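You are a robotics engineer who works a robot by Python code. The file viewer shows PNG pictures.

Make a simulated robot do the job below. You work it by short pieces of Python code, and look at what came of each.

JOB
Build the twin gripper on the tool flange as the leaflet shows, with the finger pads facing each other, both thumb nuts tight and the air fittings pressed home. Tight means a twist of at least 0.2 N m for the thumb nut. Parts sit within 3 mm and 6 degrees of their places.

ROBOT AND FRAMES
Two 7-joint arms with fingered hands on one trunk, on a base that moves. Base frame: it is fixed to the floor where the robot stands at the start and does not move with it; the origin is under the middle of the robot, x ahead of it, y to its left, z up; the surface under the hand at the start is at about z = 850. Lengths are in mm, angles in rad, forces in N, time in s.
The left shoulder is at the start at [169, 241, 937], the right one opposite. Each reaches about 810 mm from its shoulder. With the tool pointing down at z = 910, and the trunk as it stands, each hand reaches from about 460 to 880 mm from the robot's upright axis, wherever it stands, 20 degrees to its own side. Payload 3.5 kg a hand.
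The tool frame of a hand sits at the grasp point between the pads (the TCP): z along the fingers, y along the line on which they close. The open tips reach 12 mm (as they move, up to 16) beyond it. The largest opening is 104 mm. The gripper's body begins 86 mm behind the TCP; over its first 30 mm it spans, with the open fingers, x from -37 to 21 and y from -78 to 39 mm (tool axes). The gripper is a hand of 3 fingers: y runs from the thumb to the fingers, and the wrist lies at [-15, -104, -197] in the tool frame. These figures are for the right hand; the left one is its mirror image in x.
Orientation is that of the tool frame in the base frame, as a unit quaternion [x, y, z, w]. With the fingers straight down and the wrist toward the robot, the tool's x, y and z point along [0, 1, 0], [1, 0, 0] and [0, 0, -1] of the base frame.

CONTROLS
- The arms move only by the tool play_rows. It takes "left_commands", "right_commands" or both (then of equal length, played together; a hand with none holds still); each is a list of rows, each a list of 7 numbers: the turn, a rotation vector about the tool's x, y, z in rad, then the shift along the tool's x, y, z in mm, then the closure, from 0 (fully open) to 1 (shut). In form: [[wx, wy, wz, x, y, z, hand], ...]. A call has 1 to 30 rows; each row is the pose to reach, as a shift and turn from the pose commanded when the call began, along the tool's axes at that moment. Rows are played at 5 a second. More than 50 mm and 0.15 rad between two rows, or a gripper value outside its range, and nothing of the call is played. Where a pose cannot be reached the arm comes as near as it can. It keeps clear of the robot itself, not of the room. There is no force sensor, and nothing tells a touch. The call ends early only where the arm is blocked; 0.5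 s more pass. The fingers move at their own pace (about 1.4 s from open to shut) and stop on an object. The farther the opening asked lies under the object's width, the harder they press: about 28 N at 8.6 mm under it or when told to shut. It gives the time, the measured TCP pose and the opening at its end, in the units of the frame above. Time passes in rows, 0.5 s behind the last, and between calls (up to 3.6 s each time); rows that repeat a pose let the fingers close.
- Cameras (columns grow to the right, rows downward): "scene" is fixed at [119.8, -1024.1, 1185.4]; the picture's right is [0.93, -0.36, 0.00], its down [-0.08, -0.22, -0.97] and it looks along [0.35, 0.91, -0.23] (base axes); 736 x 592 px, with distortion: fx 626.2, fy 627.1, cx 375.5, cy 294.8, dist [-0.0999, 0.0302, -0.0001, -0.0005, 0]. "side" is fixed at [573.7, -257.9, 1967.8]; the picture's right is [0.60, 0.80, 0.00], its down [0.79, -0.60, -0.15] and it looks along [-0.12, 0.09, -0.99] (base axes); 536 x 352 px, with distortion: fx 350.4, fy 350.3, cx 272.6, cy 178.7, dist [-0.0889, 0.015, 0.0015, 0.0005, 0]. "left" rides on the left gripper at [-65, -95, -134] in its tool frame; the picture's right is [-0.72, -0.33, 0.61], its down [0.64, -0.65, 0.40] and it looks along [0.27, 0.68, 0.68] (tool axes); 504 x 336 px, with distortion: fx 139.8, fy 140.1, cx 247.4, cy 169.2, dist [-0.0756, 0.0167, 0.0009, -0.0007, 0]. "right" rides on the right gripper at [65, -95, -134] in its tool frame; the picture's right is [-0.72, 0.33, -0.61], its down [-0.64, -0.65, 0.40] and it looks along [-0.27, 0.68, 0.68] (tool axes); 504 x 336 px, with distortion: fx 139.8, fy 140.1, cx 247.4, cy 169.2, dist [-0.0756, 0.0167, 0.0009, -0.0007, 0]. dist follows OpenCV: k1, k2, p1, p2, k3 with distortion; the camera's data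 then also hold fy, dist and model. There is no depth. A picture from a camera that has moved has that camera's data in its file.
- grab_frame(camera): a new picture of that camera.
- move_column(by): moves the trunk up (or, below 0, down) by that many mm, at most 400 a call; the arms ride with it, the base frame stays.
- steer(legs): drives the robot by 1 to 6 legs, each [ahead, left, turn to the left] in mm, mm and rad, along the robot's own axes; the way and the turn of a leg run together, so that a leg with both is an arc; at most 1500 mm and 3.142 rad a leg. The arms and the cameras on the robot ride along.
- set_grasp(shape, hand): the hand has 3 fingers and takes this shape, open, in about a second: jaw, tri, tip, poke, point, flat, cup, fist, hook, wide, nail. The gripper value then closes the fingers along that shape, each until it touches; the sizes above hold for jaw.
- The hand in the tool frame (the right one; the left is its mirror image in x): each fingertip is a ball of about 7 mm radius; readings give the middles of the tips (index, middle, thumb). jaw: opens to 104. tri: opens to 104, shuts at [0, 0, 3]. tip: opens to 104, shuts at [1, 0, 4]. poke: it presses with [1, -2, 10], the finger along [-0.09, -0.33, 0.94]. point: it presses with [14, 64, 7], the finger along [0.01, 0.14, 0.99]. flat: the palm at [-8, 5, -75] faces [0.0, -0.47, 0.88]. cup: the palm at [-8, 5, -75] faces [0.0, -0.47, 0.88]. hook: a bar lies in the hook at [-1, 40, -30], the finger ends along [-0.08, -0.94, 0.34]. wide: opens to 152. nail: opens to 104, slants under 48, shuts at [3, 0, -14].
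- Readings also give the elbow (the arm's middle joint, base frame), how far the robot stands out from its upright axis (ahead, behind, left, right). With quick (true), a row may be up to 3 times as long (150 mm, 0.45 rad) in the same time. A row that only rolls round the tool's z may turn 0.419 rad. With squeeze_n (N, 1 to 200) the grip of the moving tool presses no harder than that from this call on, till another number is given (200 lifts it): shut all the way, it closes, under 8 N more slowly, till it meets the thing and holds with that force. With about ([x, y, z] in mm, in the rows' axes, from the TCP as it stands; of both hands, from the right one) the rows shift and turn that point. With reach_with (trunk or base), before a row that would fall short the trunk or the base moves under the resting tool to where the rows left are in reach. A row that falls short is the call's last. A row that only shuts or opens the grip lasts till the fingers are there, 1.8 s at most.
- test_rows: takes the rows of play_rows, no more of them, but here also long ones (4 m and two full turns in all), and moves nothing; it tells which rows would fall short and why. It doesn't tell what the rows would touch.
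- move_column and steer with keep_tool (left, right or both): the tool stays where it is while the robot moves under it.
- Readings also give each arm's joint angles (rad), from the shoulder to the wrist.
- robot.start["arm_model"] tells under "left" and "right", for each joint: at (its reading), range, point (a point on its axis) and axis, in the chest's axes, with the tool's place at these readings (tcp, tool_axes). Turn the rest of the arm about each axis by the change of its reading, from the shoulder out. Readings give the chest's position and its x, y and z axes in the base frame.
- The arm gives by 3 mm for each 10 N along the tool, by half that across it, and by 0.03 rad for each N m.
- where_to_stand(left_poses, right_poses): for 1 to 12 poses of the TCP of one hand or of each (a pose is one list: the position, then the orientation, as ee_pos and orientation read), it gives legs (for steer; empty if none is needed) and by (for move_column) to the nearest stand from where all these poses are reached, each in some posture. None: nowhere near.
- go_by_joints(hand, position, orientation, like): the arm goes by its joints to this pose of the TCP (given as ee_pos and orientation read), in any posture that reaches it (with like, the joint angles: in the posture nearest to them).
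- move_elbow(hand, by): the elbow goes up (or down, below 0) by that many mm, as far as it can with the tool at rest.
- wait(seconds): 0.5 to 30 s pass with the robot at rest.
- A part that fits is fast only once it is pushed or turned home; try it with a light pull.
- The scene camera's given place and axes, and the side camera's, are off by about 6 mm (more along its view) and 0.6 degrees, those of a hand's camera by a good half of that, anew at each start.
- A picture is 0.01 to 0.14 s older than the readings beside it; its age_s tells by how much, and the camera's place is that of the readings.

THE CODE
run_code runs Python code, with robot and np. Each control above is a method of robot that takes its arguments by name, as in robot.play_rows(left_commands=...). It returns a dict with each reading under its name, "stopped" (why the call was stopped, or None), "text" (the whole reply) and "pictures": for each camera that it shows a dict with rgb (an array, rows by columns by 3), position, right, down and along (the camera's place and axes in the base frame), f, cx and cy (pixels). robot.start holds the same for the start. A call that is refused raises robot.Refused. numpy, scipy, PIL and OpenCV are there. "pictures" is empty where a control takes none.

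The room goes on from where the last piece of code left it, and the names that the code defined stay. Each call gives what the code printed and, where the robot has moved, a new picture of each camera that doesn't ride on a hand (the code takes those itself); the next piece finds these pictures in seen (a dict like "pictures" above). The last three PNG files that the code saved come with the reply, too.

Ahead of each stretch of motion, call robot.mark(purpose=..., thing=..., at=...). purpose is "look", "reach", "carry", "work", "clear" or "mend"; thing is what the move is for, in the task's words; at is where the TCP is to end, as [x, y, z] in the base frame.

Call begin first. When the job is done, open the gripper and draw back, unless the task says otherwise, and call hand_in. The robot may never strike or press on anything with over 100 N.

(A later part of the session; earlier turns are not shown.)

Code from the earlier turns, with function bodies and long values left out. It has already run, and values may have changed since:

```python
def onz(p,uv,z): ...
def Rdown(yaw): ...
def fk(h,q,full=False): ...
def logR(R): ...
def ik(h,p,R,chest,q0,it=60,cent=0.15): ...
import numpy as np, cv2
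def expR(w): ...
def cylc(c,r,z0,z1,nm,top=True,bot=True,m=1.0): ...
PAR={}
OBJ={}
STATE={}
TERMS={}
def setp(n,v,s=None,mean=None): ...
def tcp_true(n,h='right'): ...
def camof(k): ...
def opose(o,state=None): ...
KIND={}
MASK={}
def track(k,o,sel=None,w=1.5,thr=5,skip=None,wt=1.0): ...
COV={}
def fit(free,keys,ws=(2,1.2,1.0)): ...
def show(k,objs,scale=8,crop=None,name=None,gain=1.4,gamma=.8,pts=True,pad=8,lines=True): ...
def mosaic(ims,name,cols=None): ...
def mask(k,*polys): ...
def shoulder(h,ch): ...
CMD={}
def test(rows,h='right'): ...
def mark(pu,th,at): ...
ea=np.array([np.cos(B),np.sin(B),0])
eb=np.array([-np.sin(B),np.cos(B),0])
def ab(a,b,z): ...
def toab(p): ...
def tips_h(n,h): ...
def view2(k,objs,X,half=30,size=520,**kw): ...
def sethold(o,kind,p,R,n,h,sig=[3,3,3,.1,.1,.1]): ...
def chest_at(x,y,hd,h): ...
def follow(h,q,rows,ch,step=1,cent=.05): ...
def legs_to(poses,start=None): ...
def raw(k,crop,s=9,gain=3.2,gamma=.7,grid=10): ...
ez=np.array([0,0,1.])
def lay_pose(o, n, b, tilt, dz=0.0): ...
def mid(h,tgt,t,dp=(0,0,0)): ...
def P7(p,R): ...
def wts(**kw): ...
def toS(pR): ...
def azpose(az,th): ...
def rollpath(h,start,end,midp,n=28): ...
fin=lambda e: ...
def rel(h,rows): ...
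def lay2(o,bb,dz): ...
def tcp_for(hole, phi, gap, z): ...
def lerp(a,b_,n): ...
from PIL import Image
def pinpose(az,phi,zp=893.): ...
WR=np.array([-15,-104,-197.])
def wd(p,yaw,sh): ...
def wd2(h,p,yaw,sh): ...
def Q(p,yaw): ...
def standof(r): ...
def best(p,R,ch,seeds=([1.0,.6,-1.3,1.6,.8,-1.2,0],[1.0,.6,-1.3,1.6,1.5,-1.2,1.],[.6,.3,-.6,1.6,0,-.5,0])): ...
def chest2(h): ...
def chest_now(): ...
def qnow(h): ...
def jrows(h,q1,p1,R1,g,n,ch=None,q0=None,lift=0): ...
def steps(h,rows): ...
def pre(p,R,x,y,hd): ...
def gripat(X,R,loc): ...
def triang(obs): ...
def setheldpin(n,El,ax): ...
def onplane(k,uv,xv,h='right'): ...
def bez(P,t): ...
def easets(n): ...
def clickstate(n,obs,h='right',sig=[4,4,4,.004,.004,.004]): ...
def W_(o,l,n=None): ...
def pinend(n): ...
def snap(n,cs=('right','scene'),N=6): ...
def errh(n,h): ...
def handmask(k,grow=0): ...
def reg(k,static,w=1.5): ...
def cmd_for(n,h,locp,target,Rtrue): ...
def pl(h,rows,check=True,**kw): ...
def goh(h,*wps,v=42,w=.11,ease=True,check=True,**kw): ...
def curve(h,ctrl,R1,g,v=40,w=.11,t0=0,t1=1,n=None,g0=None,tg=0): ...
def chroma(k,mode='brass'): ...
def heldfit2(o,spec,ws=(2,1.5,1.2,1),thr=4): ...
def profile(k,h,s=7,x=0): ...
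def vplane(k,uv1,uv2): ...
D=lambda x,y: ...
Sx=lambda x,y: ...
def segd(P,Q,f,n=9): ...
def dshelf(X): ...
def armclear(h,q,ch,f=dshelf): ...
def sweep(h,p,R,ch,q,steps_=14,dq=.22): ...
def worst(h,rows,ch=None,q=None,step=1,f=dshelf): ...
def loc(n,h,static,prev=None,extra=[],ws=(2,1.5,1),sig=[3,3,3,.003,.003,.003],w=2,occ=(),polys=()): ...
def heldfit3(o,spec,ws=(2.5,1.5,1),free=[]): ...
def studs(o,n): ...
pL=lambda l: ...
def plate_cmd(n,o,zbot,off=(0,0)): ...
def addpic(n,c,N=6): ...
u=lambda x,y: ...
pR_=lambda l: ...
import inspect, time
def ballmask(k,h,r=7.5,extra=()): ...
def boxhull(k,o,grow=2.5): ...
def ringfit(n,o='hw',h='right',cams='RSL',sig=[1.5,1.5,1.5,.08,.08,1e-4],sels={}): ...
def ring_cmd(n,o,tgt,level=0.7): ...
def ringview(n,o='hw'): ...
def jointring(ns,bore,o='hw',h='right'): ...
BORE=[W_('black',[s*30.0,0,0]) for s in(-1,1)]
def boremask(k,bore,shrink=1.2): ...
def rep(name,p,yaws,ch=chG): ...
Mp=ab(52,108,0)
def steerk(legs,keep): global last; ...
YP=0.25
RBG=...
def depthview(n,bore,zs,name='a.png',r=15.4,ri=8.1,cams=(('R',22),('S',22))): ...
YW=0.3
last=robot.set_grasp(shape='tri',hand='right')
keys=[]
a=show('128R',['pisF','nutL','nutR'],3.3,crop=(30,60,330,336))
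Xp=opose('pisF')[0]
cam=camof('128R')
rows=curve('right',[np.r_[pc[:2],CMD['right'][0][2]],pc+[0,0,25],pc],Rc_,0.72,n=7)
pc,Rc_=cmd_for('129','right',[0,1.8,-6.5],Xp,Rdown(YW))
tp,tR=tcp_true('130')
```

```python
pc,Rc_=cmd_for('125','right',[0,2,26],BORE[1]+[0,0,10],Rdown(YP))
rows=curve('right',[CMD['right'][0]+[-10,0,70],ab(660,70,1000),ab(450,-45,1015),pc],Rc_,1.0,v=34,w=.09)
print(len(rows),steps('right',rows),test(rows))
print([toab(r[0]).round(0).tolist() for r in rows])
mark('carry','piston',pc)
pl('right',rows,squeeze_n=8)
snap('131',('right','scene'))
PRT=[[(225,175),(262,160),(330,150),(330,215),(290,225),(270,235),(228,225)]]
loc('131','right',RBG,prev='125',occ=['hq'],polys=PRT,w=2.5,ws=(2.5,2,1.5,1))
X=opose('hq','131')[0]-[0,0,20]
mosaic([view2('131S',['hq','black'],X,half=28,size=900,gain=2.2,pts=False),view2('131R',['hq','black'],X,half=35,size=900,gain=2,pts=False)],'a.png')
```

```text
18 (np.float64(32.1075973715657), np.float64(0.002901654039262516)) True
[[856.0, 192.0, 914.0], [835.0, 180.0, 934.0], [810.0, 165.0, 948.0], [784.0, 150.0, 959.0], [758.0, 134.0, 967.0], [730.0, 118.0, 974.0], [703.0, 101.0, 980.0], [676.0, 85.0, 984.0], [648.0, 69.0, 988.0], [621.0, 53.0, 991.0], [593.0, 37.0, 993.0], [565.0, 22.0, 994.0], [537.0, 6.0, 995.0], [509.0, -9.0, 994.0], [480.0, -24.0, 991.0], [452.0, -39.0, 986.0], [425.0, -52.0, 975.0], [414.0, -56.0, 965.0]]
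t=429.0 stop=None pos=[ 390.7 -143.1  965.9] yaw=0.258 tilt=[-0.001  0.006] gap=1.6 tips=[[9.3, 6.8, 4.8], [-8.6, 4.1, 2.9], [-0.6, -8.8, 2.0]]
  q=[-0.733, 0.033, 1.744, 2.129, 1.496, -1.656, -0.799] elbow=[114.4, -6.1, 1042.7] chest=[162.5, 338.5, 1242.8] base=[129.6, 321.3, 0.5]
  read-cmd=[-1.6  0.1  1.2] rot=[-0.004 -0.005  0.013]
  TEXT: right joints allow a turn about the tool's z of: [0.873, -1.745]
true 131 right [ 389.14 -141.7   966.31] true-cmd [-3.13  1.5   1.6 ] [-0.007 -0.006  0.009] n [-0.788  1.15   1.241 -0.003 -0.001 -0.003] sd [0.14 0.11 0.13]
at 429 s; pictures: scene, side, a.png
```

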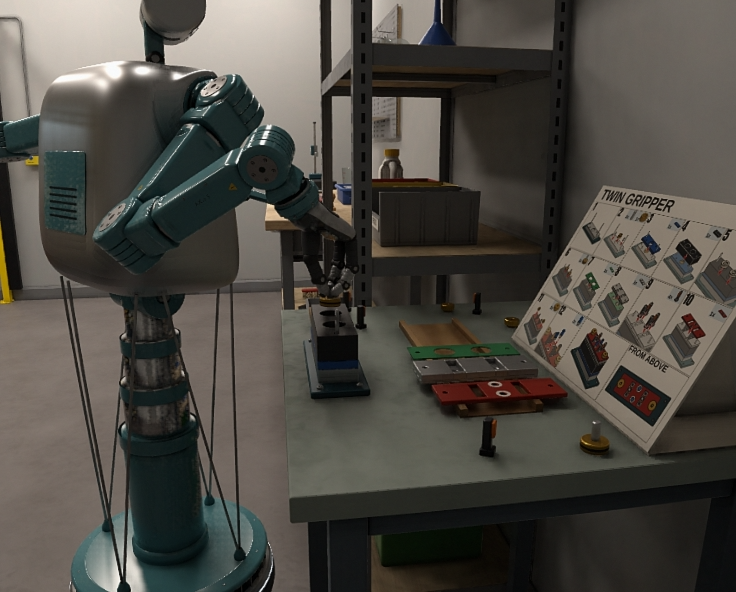

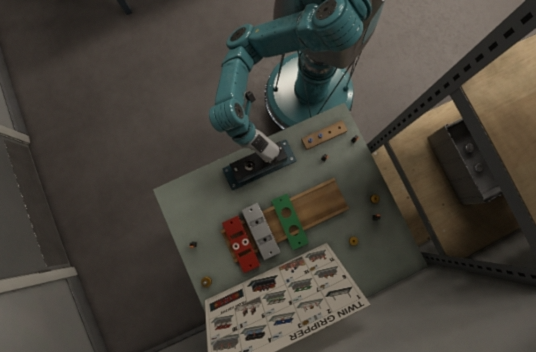

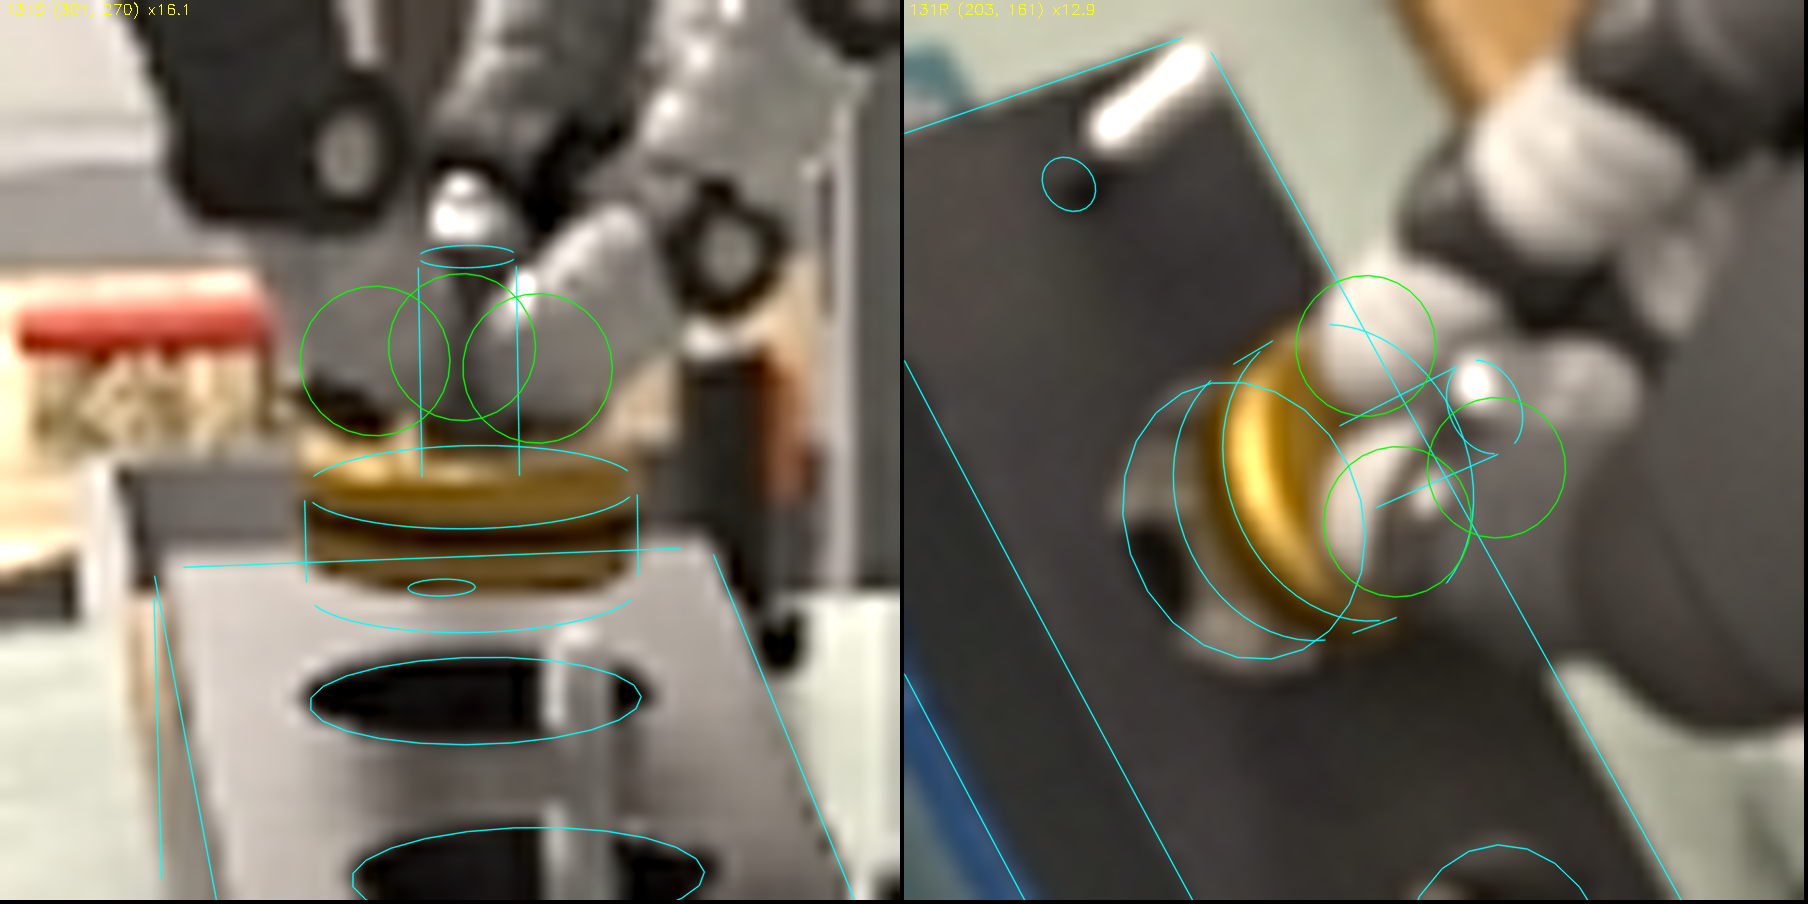

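```python
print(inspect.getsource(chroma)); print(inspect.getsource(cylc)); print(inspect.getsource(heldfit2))
X=opose('hq','131')[0]-[0,0,12]
mosaic([raw('131S',(312,274,348,310),25,2.4,.75,5),raw('131R',(220,178,260,218),22.5,1.8,.75,5)],'a.png')
```

```text
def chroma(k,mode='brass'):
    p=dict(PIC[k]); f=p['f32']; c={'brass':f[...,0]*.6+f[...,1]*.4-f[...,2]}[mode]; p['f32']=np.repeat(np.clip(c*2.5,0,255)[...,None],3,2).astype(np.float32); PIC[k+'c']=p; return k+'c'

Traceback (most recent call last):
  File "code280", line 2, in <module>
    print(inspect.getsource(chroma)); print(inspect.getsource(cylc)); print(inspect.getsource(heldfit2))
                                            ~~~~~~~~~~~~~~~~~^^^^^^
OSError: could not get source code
at 429 s; pictures: none, as the robot has not moved
```

```python
print(cylc([0,0],15,-10,0,'o'))
mosaic([raw('131S',(312,274,348,310),25,2.4,.75,5),raw('131R',(220,178,260,218),22.5,1.8,.75,5)],'a.png')
```

```text
{'os1': ('s', array([0., 0., 0.]), 15, -9.0, -1.0, 1), 'os2': ('s', array([0., 0., 0.]), 15, -9.0, -1.0, -1), 'otn': ('a', array([0., 0., 0.]), 15, 1), 'otf': ('a', array([0., 0., 0.]), 15, -1), 'obn': ('a', array([  0.,   0., -10.]), 15, 1)}
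at 429 s; pictures: a.png
```

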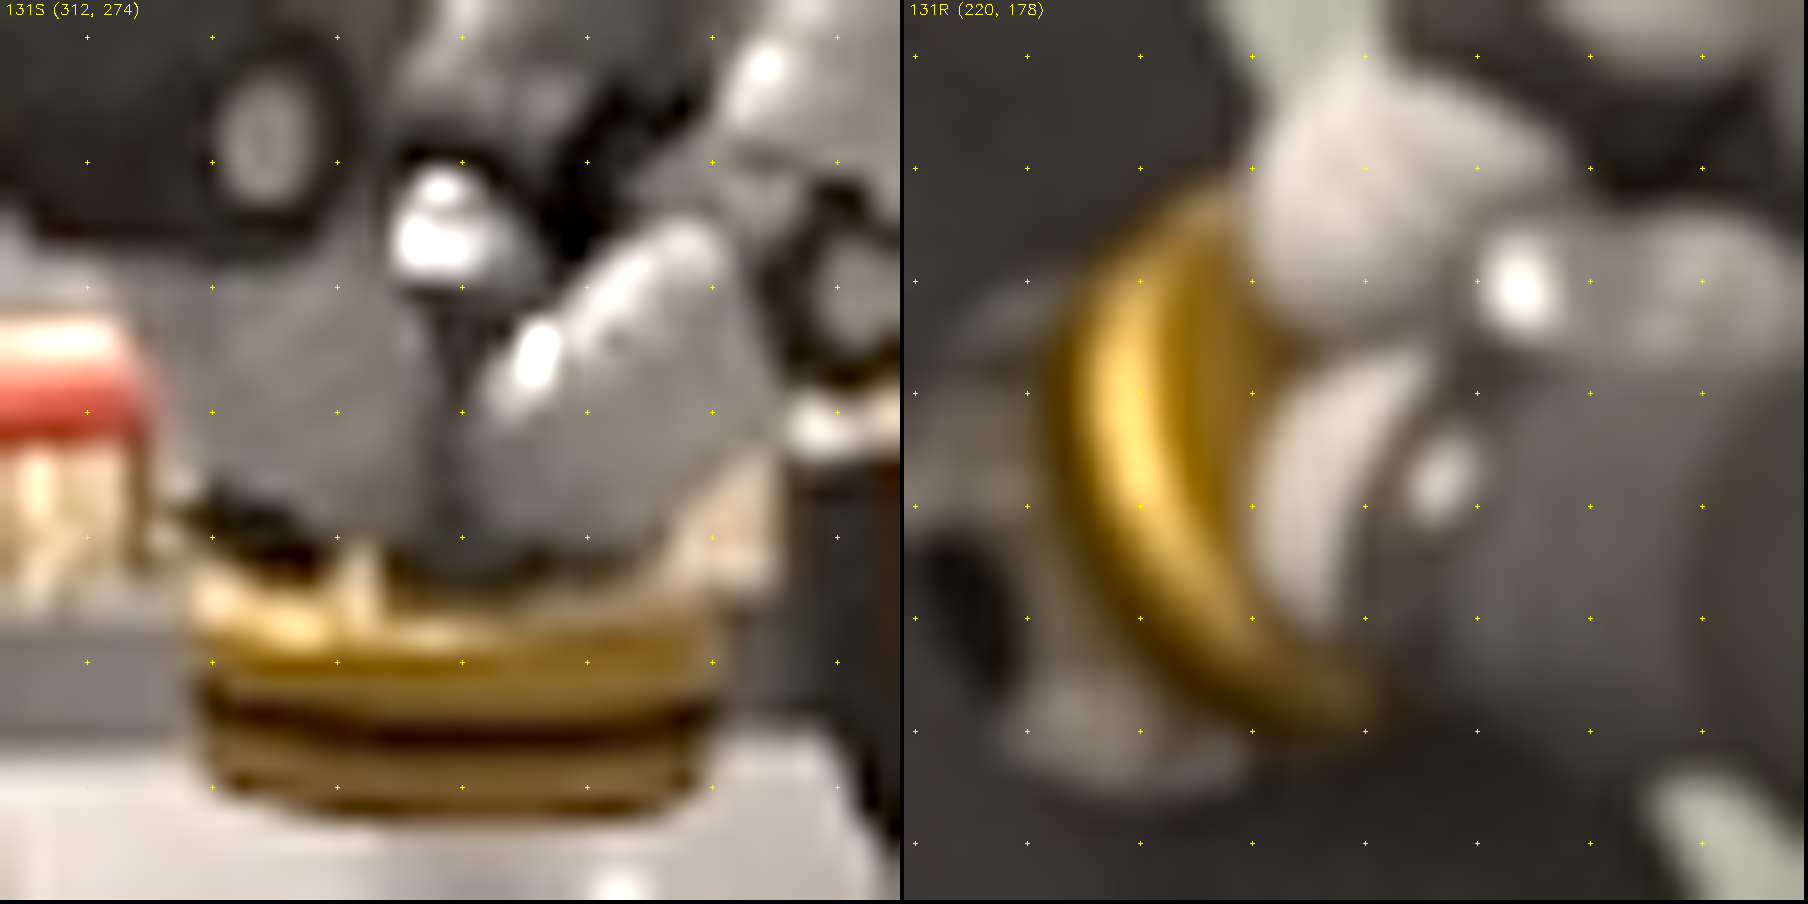

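```python
setp('d:pband',[3.7,6.3,0.6],[.6,.6,.4])
def k_piston(cl):
    ro,H,rr,Ht=PAR['d:piston']; z1,z2,ch=PAR['d:pband']
    d={'os1':('s',np.zeros(3),ro,-Ht+1.5,-Ht+H-1.5,1),'os2':('s',np.zeros(3),ro,-Ht+1.5,-Ht+H-1.5,-1),
       'otf':('a',np.array([0,0,-Ht+H]),ro-ch,-1),'obn':('a',np.array([0,0,-Ht]),ro-ch,1),
       'bu':('a',np.array([0,0,-Ht+z2]),ro,1),'bd':('a',np.array([0,0,-Ht+z1]),ro,1)}
    d.update(cylc([0,0],rr,-Ht+H,0,'r',bot=False)); return d
print(KIND.keys(), KIND['piston'])
KIND['piston']=k_piston if callable(KIND['piston']) else (k_piston,)+tuple(KIND['piston'][1:])
```

```text
dict_keys(['blue', 'black', 'green', 'grey', 'red', 'flange', 'wring', 'cring', 'nut', 'piston', 'pin', 'fit', 'finger', 'holder']) (<function k_piston at 0x7fbde7175300>, ['d:piston'])
at 429 s; pictures: none, as the robot has not moved
```

```python
KIND['piston']=(k_piston,['d:piston','d:pband'])
setp('d:piston',[15.7,10,4.6,32.3],[.4,.5,.2,.5])
for k in [k for k in TERMS if k[1] in('pisR','hq')]: del TERMS[k]
track('122S','pisR',sel='os|obn|otf|rs|rtf|bu|bd',w=1.2); track('122D','pisR',sel='otf|obn',w=2)
fit(['o:pisR','d:piston','d:pband'],[('122S','pisR'),('122D','pisR')],ws=(1.2,1,1))
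print(PAR['o:pisR'],PAR['d:piston'],PAR['d:pband'])
def pisbot(o,n):
    p,R=opose(o,n); return p-R[:,2]*PAR['d:piston'][3],R
def pisfit(n,init=None,sig=[2,2,2,.1,.1,1e-4],ws=(1.5,1.2,1,1),o='hq',h='right'):
    if init is not None: sethold(o,'piston',init[0],init[1],n,h,sig=sig)
    else: setp('o:'+o,PAR['o:'+o],sig)
    for k in [k for k in TERMS if k[1]==o]: del TERMS[k]
    kR=chroma(n+'R'); MASK.pop(kR,None); mask(kR,*ballmask(n+'R',h,8)); MASK.pop(n+'S',None)
    track(kR,o,sel='obn|os',w=2,thr=8); track(n+'S',o,sel='os|obn|bu|bd',w=ws[0])
    fit(['o:'+o],[(kR,o),(n+'S',o)],ws=ws); bot,R=pisbot(o,n)
    print(PAR['o:'+o].round(3),COV['o:'+o].round(3),'bottom',toab(bot).round(2),'normal',(R[:,2]@np.array([ea,eb,ez]).T).round(3)); return bot,R
Rg=expR(0.07*eb-0.08*ea); botg=BORE[1]+[0,0,13]-0.3*ea-1.5*eb
bot,Rr=pisfit('131',(botg+Rg[:,2]*32.3,Rg)); print('off',toab(bot)-toab(BORE[1]))
def pisview(n,o='hq'):
    X=opose(o,n)[0]-[0,0,17]
    mosaic([view2(n+'S',[o,'black'],X,half=20,size=640,gain=2.2),view2(n+'R',[o,'black'],X,half=24,size=640,gain=1.8),view2(n+'Rc',[o],X,half=24,size=640,gain=1.2)],'a.png')
pisview('131')
Image.fromarray(view2('122S',['pisR'],opose('pisR')[0]-[0,0,18],half=24,size=620,gain=2.2)).save('b.png')
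```

```text
[ 581.229 -525.234  885.526    0.       0.       0.   ] [16.039 10.25   4.662 32.483] [3.709 6.52  0.323]
[-0.607  3.553  9.075 -0.095 -0.069 -4.967] [0.598 0.478 0.382 0.016 0.022 0.   ] bottom [411.6 -56.8 943.1] normal [0.053 0.102 0.993]
off [-0.6 -2.1 13.6]
at 429 s; pictures: a.png, b.png
```

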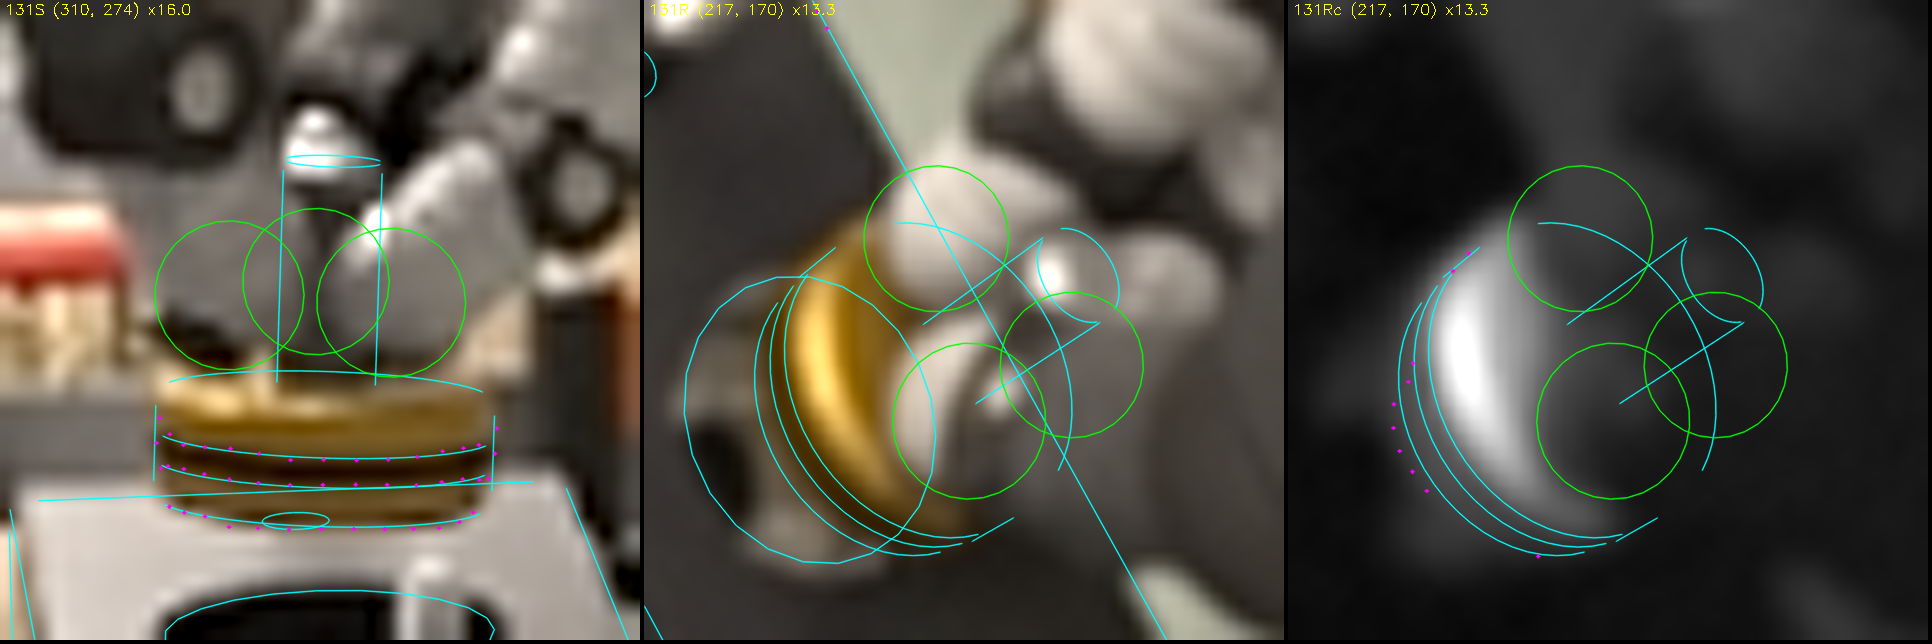

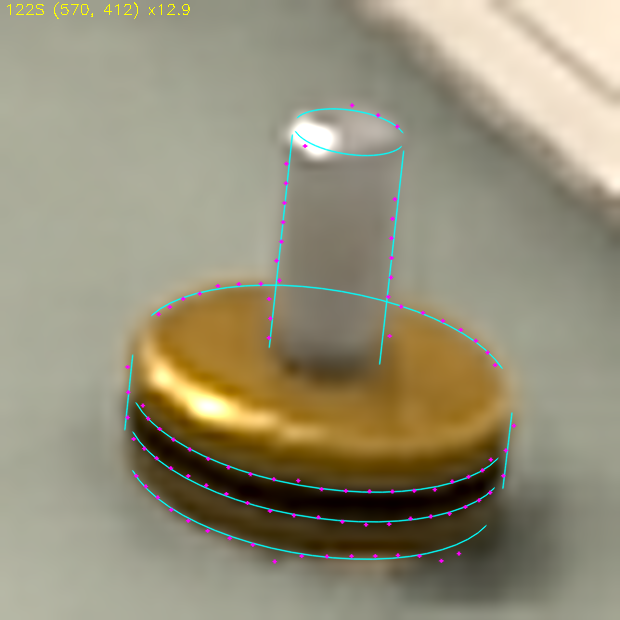

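```python
def pis_cmd(n,tgt,level=1.0,o='hq'):
    h=OBJ[o]['held']; tp,tR=tcp_true(n,h); bot,R=pisbot(o,n)
    dR=expR(level*np.cross(R[:,2],ez)); cp,cR=STATE[n]['cmds'][h]
    return cp+(tgt+dR@(tp-bot)-tp),dR@cR
def seg_rows(h,pc,Rc_,g,fs,fz=None):
    p0,R0=CMD[h]; dw=logR(Rc_@R0.T); fz=fz or fs
    return [(np.r_[p0[:2]+(pc-p0)[:2]*f,p0[2]+(pc-p0)[2]*z],expR(dw*f)@R0,g) for f,z in zip(fs,fz)]
pc,Rc_=pis_cmd('131',BORE[1]+[0,0,2.5],0.9); print(toab(pc)-toab(CMD['right'][0]))
mark('carry','piston',pc)
pl('right',seg_rows('right',pc,Rc_,1.0,(.3,.7,1,1),(.2,.5,.8,1)),squeeze_n=8)
snap('132',('right','scene'))
loc('132','right',RBG,prev='131',occ=['hq'],polys=PRT,w=2.5,ws=(2.5,2,1.5,1))
print('by last fit',toab(pisbot('hq','132')[0])-toab(BORE[1]))
bot,Rr=pisfit('132',sig=[1,1,1,.04,.04,1e-4]); print('off',toab(bot)-toab(BORE[1])); pisview('132')
```

```text
[ -0.5   0.1 -11.2]
t=430.0 stop=None pos=[ 390.4 -143.4  953.3] yaw=0.249 tilt=[0.062 0.086] gap=1.7 tips=[[9.3, 6.8, 4.8], [-8.6, 4.1, 2.9], [-0.6, -8.8, 2.0]]
  q=[-0.7, 0.016, 1.747, 2.042, 1.552, -1.648, -0.86] elbow=[118.3, 3.7, 1036.1] chest=[162.6, 338.5, 1242.9] base=[129.6, 321.3, 0.5]
  read-cmd=[-1.4 -0.3 -0.2] rot=[-0.003 -0.001  0.005]
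  TEXT: right joints allow a turn about the tool's z of: [0.698, -1.92]
true 132 right [ 388.37 -142.22  954.36] true-cmd [-3.47  0.86  0.82] [-0.007 -0.001  0.   ] n [-1.342  1.559  1.032 -0.002  0.    -0.004] sd [0.12 0.1  0.12]
by last fit [-0.3 -0.7  1.7]
[-0.982  3.716  9.343 -0.097 -0.082 -4.967] [0.531 0.448 0.335 0.017 0.021 0.   ] bottom [412.  -55.4 931.5] normal [0.007 0.023 1.   ]
off [-0.2 -0.7  2. ]
at 430 s; pictures: scene, side, a.png
```

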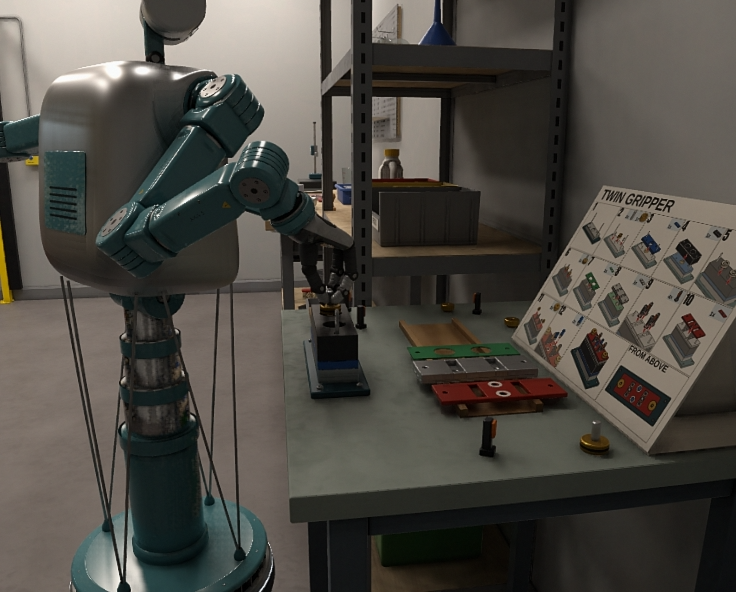

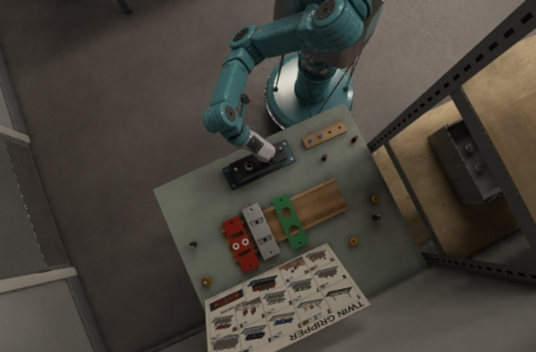

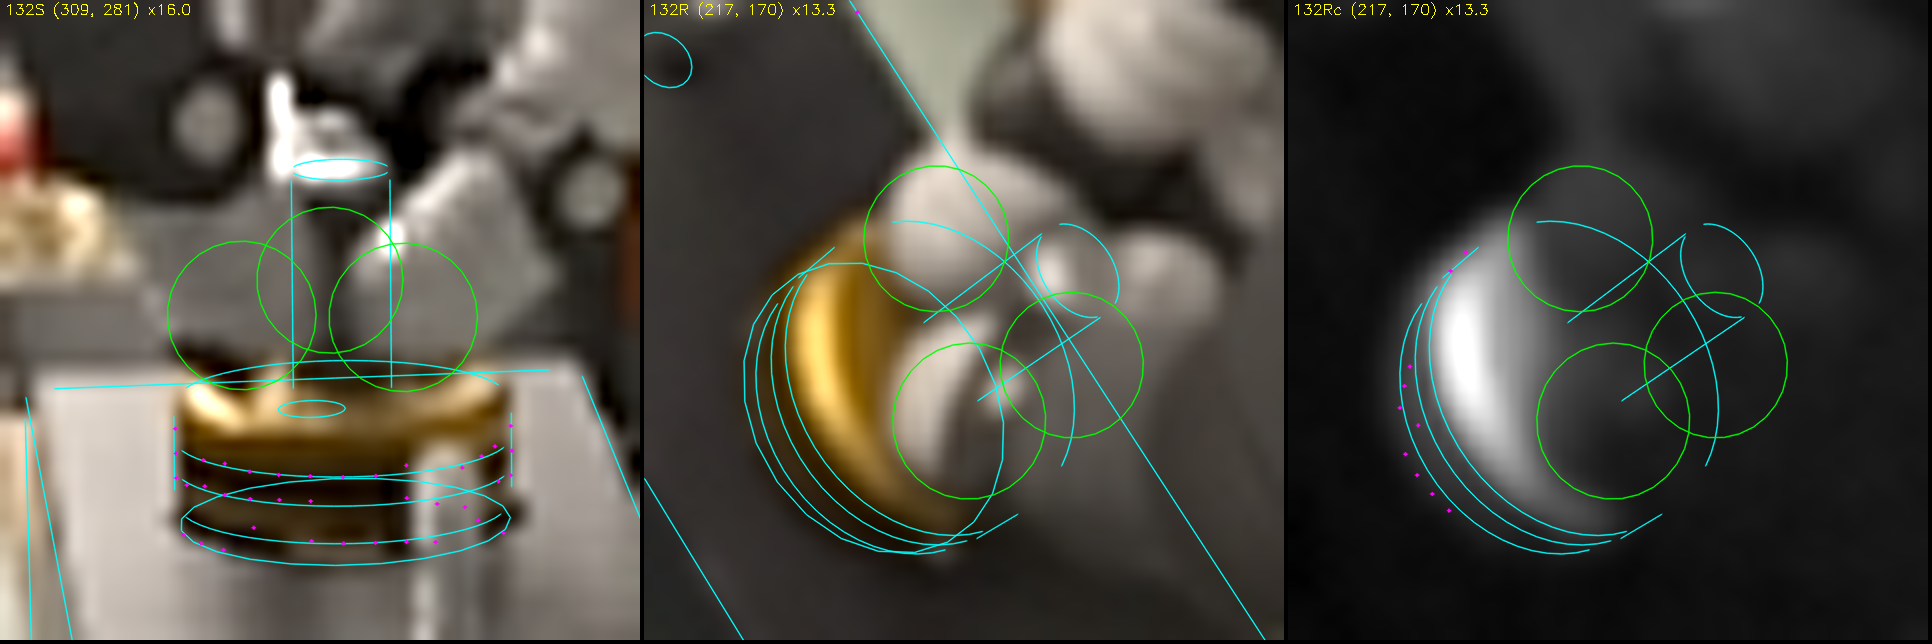

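```python
pc,Rc_=pis_cmd('132',BORE[1]+0.2*ea+[0,0,-10],0.5); print(toab(pc)-toab(CMD['right'][0]))
mark('carry','piston',pc)
pl('right',seg_rows('right',pc,Rc_,1.0,(1,1,1,1,1),(.05,.25,.5,.8,1)),squeeze_n=8)
snap('133',('right','scene'))
loc('133','right',RBG,prev='132',occ=['hq'],polys=PRT,w=2.5,ws=(2.5,2,1.5,1))
print('by last fit',toab(pisbot('hq','133')[0])-toab(BORE[1]))
X=opose('hq','133')[0]-[0,0,12]
mosaic([view2('133S',['hq','black'],X,half=22,size=640,gain=2.2),view2('133S',[],X,half=22,size=640,gain=2.2,lines=False),view2('133R',[],X,half=24,size=640,gain=1.8,lines=False)],'a.png')
```

```text
[  0.3   0.4 -12. ]
t=431.5 stop=None pos=[ 389.8 -142.7  941.4] yaw=0.248 tilt=[0.064 0.092] gap=1.8 tips=[[9.3, 6.8, 4.8], [-10.0, 3.6, 2.9], [-0.6, -8.8, 2.0]]
  q=[-0.684, 0.005, 1.726, 2.023, 1.536, -1.635, -0.888] elbow=[121.1, 8.4, 1031.6] chest=[162.5, 338.4, 1242.8] base=[129.6, 321.3, 0.5]
  read-cmd=[-2.5 -0.  -0.1] rot=[-0.008  0.002  0.005]
  TEXT: right joints allow a turn about the tool's z of: [0.524, -2.094]
true 133 right [ 388.89 -141.86  942.83] true-cmd [-3.37  0.83  1.33] [-0.008 -0.     0.001] n [-0.994  1.265  0.101 -0.    -0.001 -0.003] sd [0.1  0.09 0.11]
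by last fit [ 0.3  0.  -9.5]
at 431 s; pictures: scene, side, a.png
```

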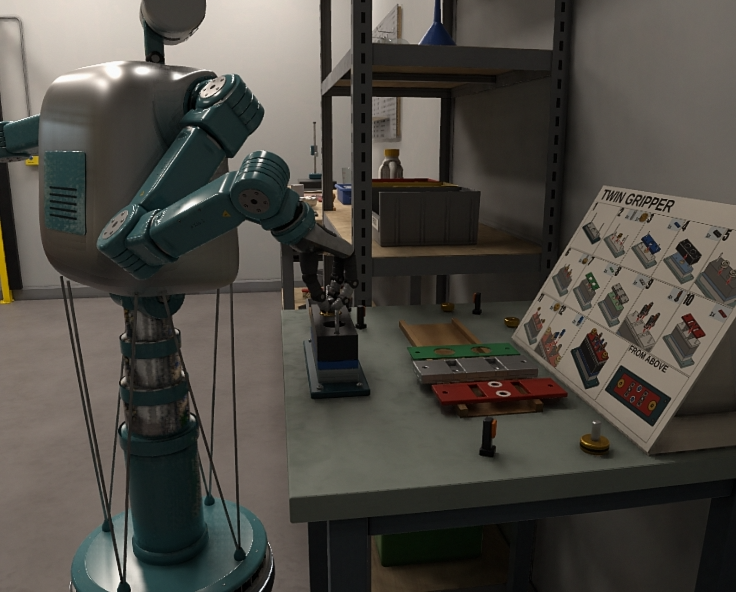

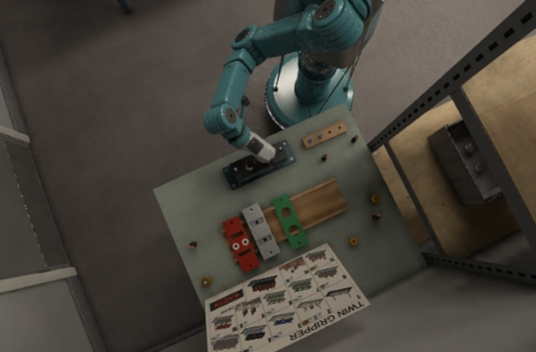

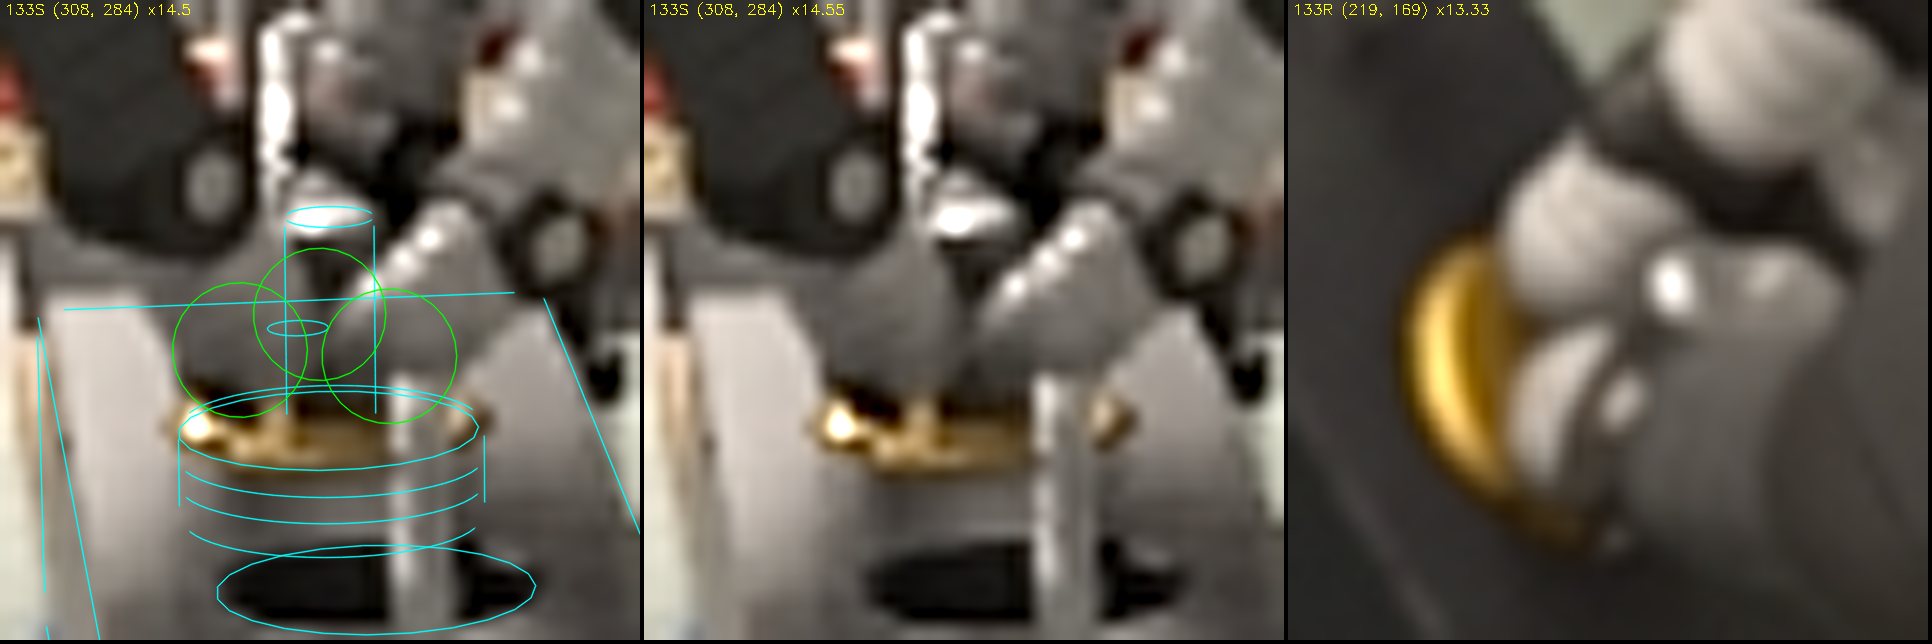

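```python
p0,R0=CMD['right']; pc=p0+[0,0,-1.2]
mark('clear','piston',pc)
pl('right',[(pc,R0,1.0),(pc,R0,0.74)],squeeze_n=8)
snap('134',('right','scene'))
loc('134','right',RBG,prev='133',occ=['hq'],polys=PRT,w=2.5,ws=(2.5,2,1.5,1))
setp('o:pisF',np.r_[BORE[1]+[0,0,-17.8+32.4],0,0,0]); X=opose('pisF')[0]-[0,0,8]
mosaic([view2('134S',['pisF','black'],X,half=22,size=640,gain=2.2,pts=False),view2('134S',[],X,half=22,size=640,gain=2.2,lines=False),view2('134R',['pisF'],X,half=24,size=640,gain=1.8,pts=False)],'a.png')
```

```text
t=432.9 stop=None pos=[ 389.9 -142.6  940.9] yaw=0.248 tilt=[0.063 0.09 ] gap=29.6 tips=[[8.1, 20.3, 4.2], [-9.2, 20.6, 4.0], [-0.4, -22.7, 2.0]]
  q=[-0.684, 0.005, 1.724, 2.021, 1.534, -1.635, -0.888] elbow=[121.1, 8.4, 1031.6] chest=[162.5, 338.8, 1242.9] base=[129.6, 321.3, 0.5]
  read-cmd=[-2.4  0.1  0.6] rot=[-0.009  0.004  0.005]
  TEXT: right joints allow a turn about the tool's z of: [0.524, -2.094]
true 134 right [ 388.94 -141.8   942.15] true-cmd [-3.32  0.89  1.86] [-0.008 -0.001  0.002] n [-1.077  1.224 -0.013  0.001 -0.004 -0.003] sd [0.1  0.09 0.1 ]
at 433 s; pictures: scene, side, a.png
```

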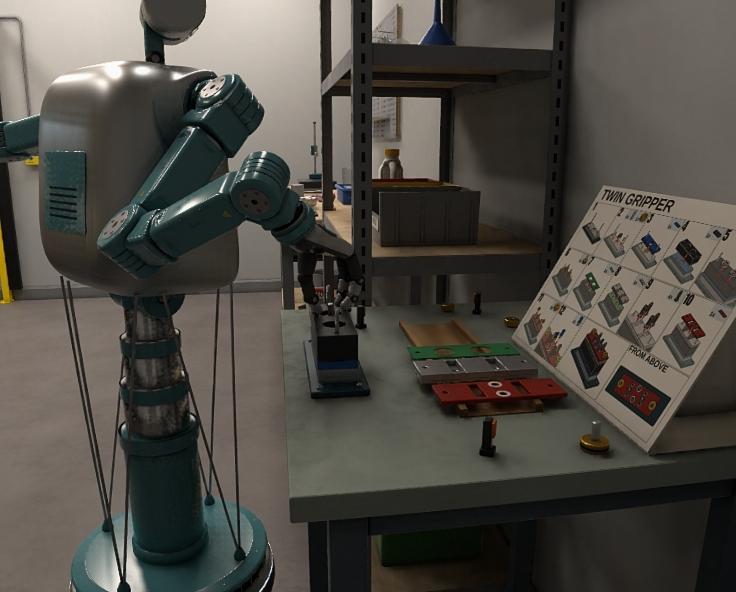

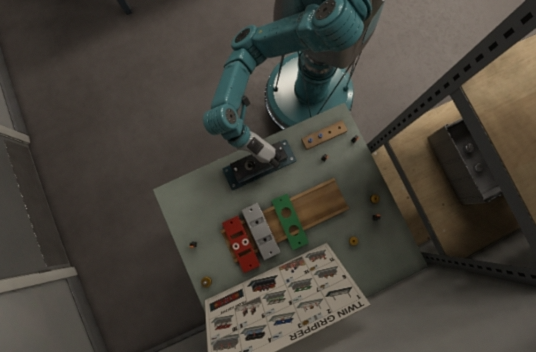

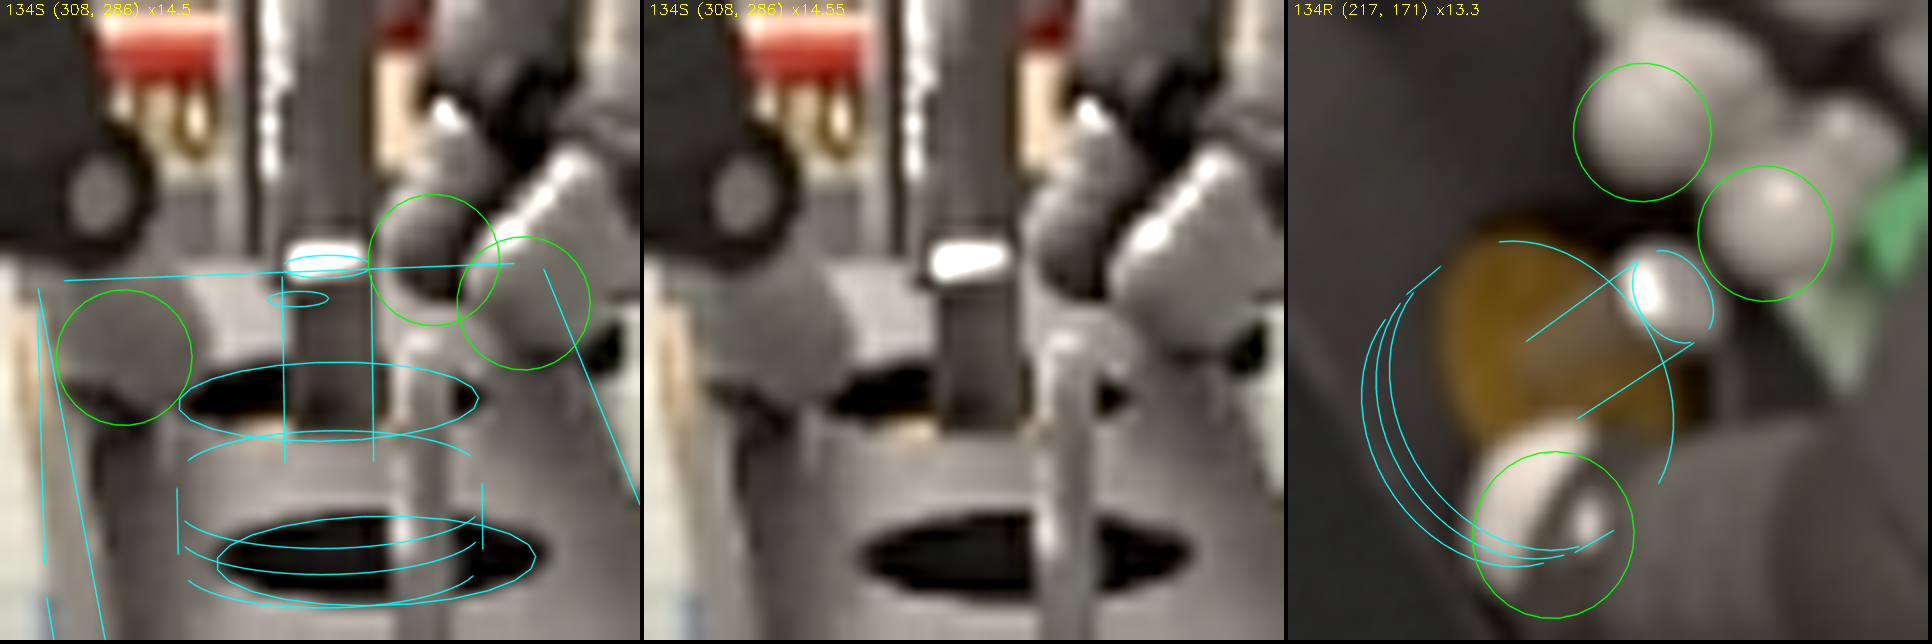

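```python
HP2=ab(650,-170,975); YH2=0.1
Rr=curve('right',[CMD['right'][0]+[0,0,65],ab(480,-70,1000),HP2],YH2,0.72,v=36,w=.1,t0=.15,t1=1)
print(len(Rr),steps('right',Rr),test(Rr)); print([toab(r[0]).round(0).tolist() for r in Rr])
F_=follow('right',qnow('right'),Rr,chest_now()); print([toab(f[3]).round(0).tolist() for f in F_]); q=F_[-1][0]
Cp=ab(59.5,-124.6,0); CS=(Cp[0],Cp[1],-0.055)
legs,path=legs_to([(Mp[0],Mp[1],0.2225),CS]); print(np.round(legs,3))
for x,y,hd in path[::2]:
    ch=chest_at(x,y,hd,297); q,e,m,pts=ik('right',HP2,Rdown(YH2),ch,q,30,.05)
    sw=sweep('right',HP2,Rdown(YH2),ch,q); els=np.array([toab(ch[0]+ch[1]@fk('right',a,True)[2][3]) for a,_ in sw])
    print(toab([x,y,0])[:2].round(0),round(hd,2),'d',round(np.linalg.norm(HP2+Rdown(YH2)@WR-shoulder('right',ch))),'e %.1f m %.2f'%(e,m.min()),'elbow',toab(pts[3]).round(0),'lowest',els[els[:,2].argmin()].round(0))
```

```text
10 (np.float64(32.62626621255808), np.float64(0.02468933949889604)) True
[[415.0, -56.0, 956.0], [434.0, -62.0, 982.0], [463.0, -73.0, 991.0], [492.0, -86.0, 992.0], [522.0, -100.0, 991.0], [551.0, -115.0, 988.0], [580.0, -130.0, 985.0], [608.0, -146.0, 981.0], [636.0, -162.0, 977.0], [650.0, -170.0, 975.0]]
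[[109.0, 20.0, 1047.0], [124.0, -1.0, 1057.0], [149.0, -19.0, 1060.0], [177.0, -33.0, 1062.0], [205.0, -43.0, 1065.0], [233.0, -50.0, 1068.0], [262.0, -55.0, 1074.0], [291.0, -58.0, 1081.0], [321.0, -58.0, 1091.0], [338.0, -58.0, 1097.0]]
[[-133.1   -192.908   -0.28 ]
 [ -61.357 -225.262   -0.278]]
[ 58. 342.] 0.5 d 514 e 0.0 m 0.52 elbow [ 339.  -57. 1096.] lowest [ 405.   -5. 1068.]
[ 62. 295.] 0.45 d 471 e 0.0 m 0.54 elbow [ 317. -107. 1076.] lowest [ 389.  -38. 1035.]
[ 64. 248.] 0.39 d 435 e 0.0 m 0.58 elbow [ 302. -161. 1068.] lowest [ 391.  -56. 1013.]
[ 62. 201.] 0.33 d 407 e 0.0 m 0.63 elbow [ 295. -218. 1069.] lowest [372. -96. 999.]
[ 58. 154.] 0.28 d 389 e 0.0 m 0.63 elbow [ 298. -277. 1081.] lowest [ 368. -117.  990.]
[ 52. 108.] 0.22 d 381 e 0.0 m 0.60 elbow [ 311. -338. 1110.] lowest [ 358. -146.  987.]
[56. 85.] 0.19 d 375 e 0.0 m 0.57 elbow [ 324. -369. 1133.] lowest [ 359. -150.  984.]
[61. 39.] 0.14 d 369 e 0.0 m 0.54 elbow [ 352. -406. 1136.] lowest [ 350. -202.  982.]
[64. -8.] 0.08 d 375 e 0.0 m 0.57 elbow [ 374. -421. 1109.] lowest [ 348. -213.  984.]
[ 64. -55.] 0.03 d 391 e 0.0 m 0.64 elbow [ 393. -434. 1103.] lowest [ 343. -235.  991.]
[  62. -101.] -0.03 d 416 e 0.0 m 0.63 elbow [ 406. -445. 1108.] lowest [ 345. -290. 1003.]
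at 433 s; pictures: scene, side
```

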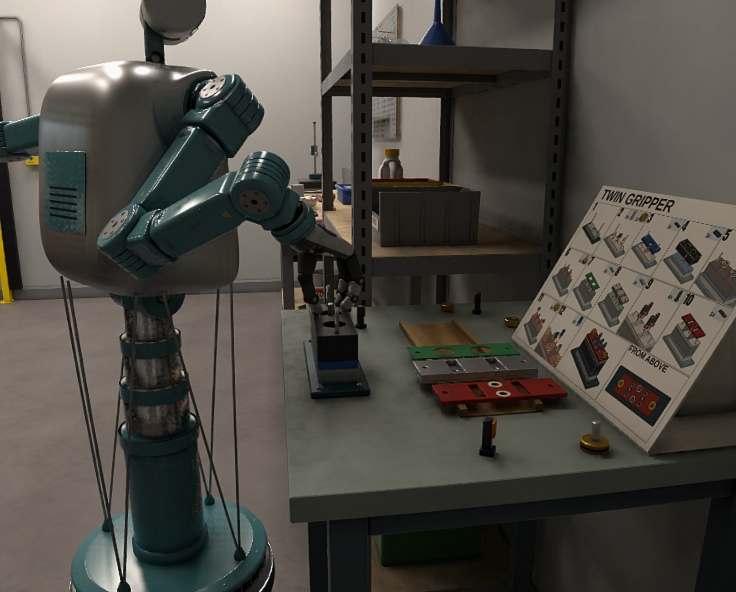

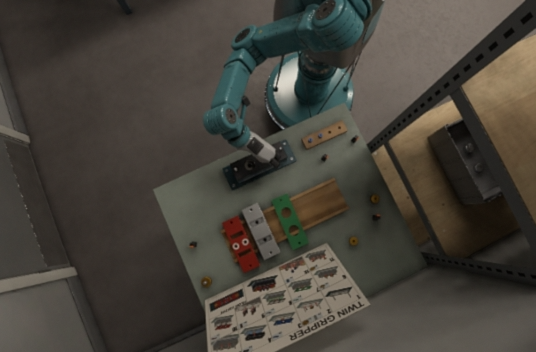

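```python
HP2=ab(655,-170,995)
Rr=curve('right',[CMD['right'][0]+[0,0,65],ab(480,-70,1010),HP2],YH2,0.72,v=36,w=.1,t0=.15,t1=1)
mark('reach','piston',HP2)
pl('right',Rr)
print('elbow',toab(last['right_elbow']))
if last['right_elbow'][2]>1060:
    legs,path=legs_to([(Mp[0],Mp[1],0.2225),CS]); steerk(legs,'right')
```

```text
t=435.3 stop=None pos=[ 603.2 -303.6  997.7] yaw=0.108 tilt=[ 0.009 -0.002] gap=29.3 tips=[[9.2, 21.8, 4.2], [-8.9, 22.6, 3.7], [0.0, -22.8, 3.1]]
  q=[-0.712, 0.869, 1.566, 1.201, 1.332, -1.426, -0.754] elbow=[308.5, -141.8, 1124.8] chest=[161.9, 338.8, 1243.0] base=[129.6, 321.3, 0.5]
  read-cmd=[-0.6  1.9  2.7] rot=[-0.002 -0.009  0.007]
  TEXT: right joints allow a turn about the tool's z of: [2.967, -0.698]
elbow [ 331.6  -72.9 1124.8]
stopped None kept hand moved [ 0.1  0.2 -0.2]
t=441.5 stop=None pos=[ 603.3 -303.4  997.5] yaw=0.102 tilt=[-0.001 -0.007] gap=29.1 tips=[[9.2, 21.8, 4.2], [-8.9, 22.6, 3.7], [0.0, -22.8, 3.1]]
  q=[-0.227, 1.492, 0.23, 1.955, 1.129, -0.944, 0.571] elbow=[250.3, -451.1, 1213.5] chest=[108.4, 75.9, 1243.4] base=[73.4, 70.3, 0.186]
  read-cmd=[-0.6  1.9  2.7] rot=[-0.002 -0.009  0.008]
  TEXT: cut short: leg 2
t=441.5 stop=None pos=[ 286.6  495.  1000.4] yaw=-0.458 tilt=[ 0.001 -0.002] gap=70.1 tips=[[-6.6, 41.0, 3.9], [10.7, 42.2, 4.4], [0.2, -42.6, 2.5]]
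  q=[2.005, 2.08, -1.967, 2.381, 1.616, -1.009, -0.382] elbow=[-81.0, 562.7, 1188.5] chest=[108.4, 75.9, 1243.4] base=[73.4, 70.3, 0.186]
  read-cmd=[-0.1  0.9  0.5] rot=[-0.003  0.    -0.002]
  TEXT: cut short: leg 2
[510.0, 240.0, 583.0, 604.0] [56.8 84.3  0. ]
at 441 s; pictures: scene, side
```

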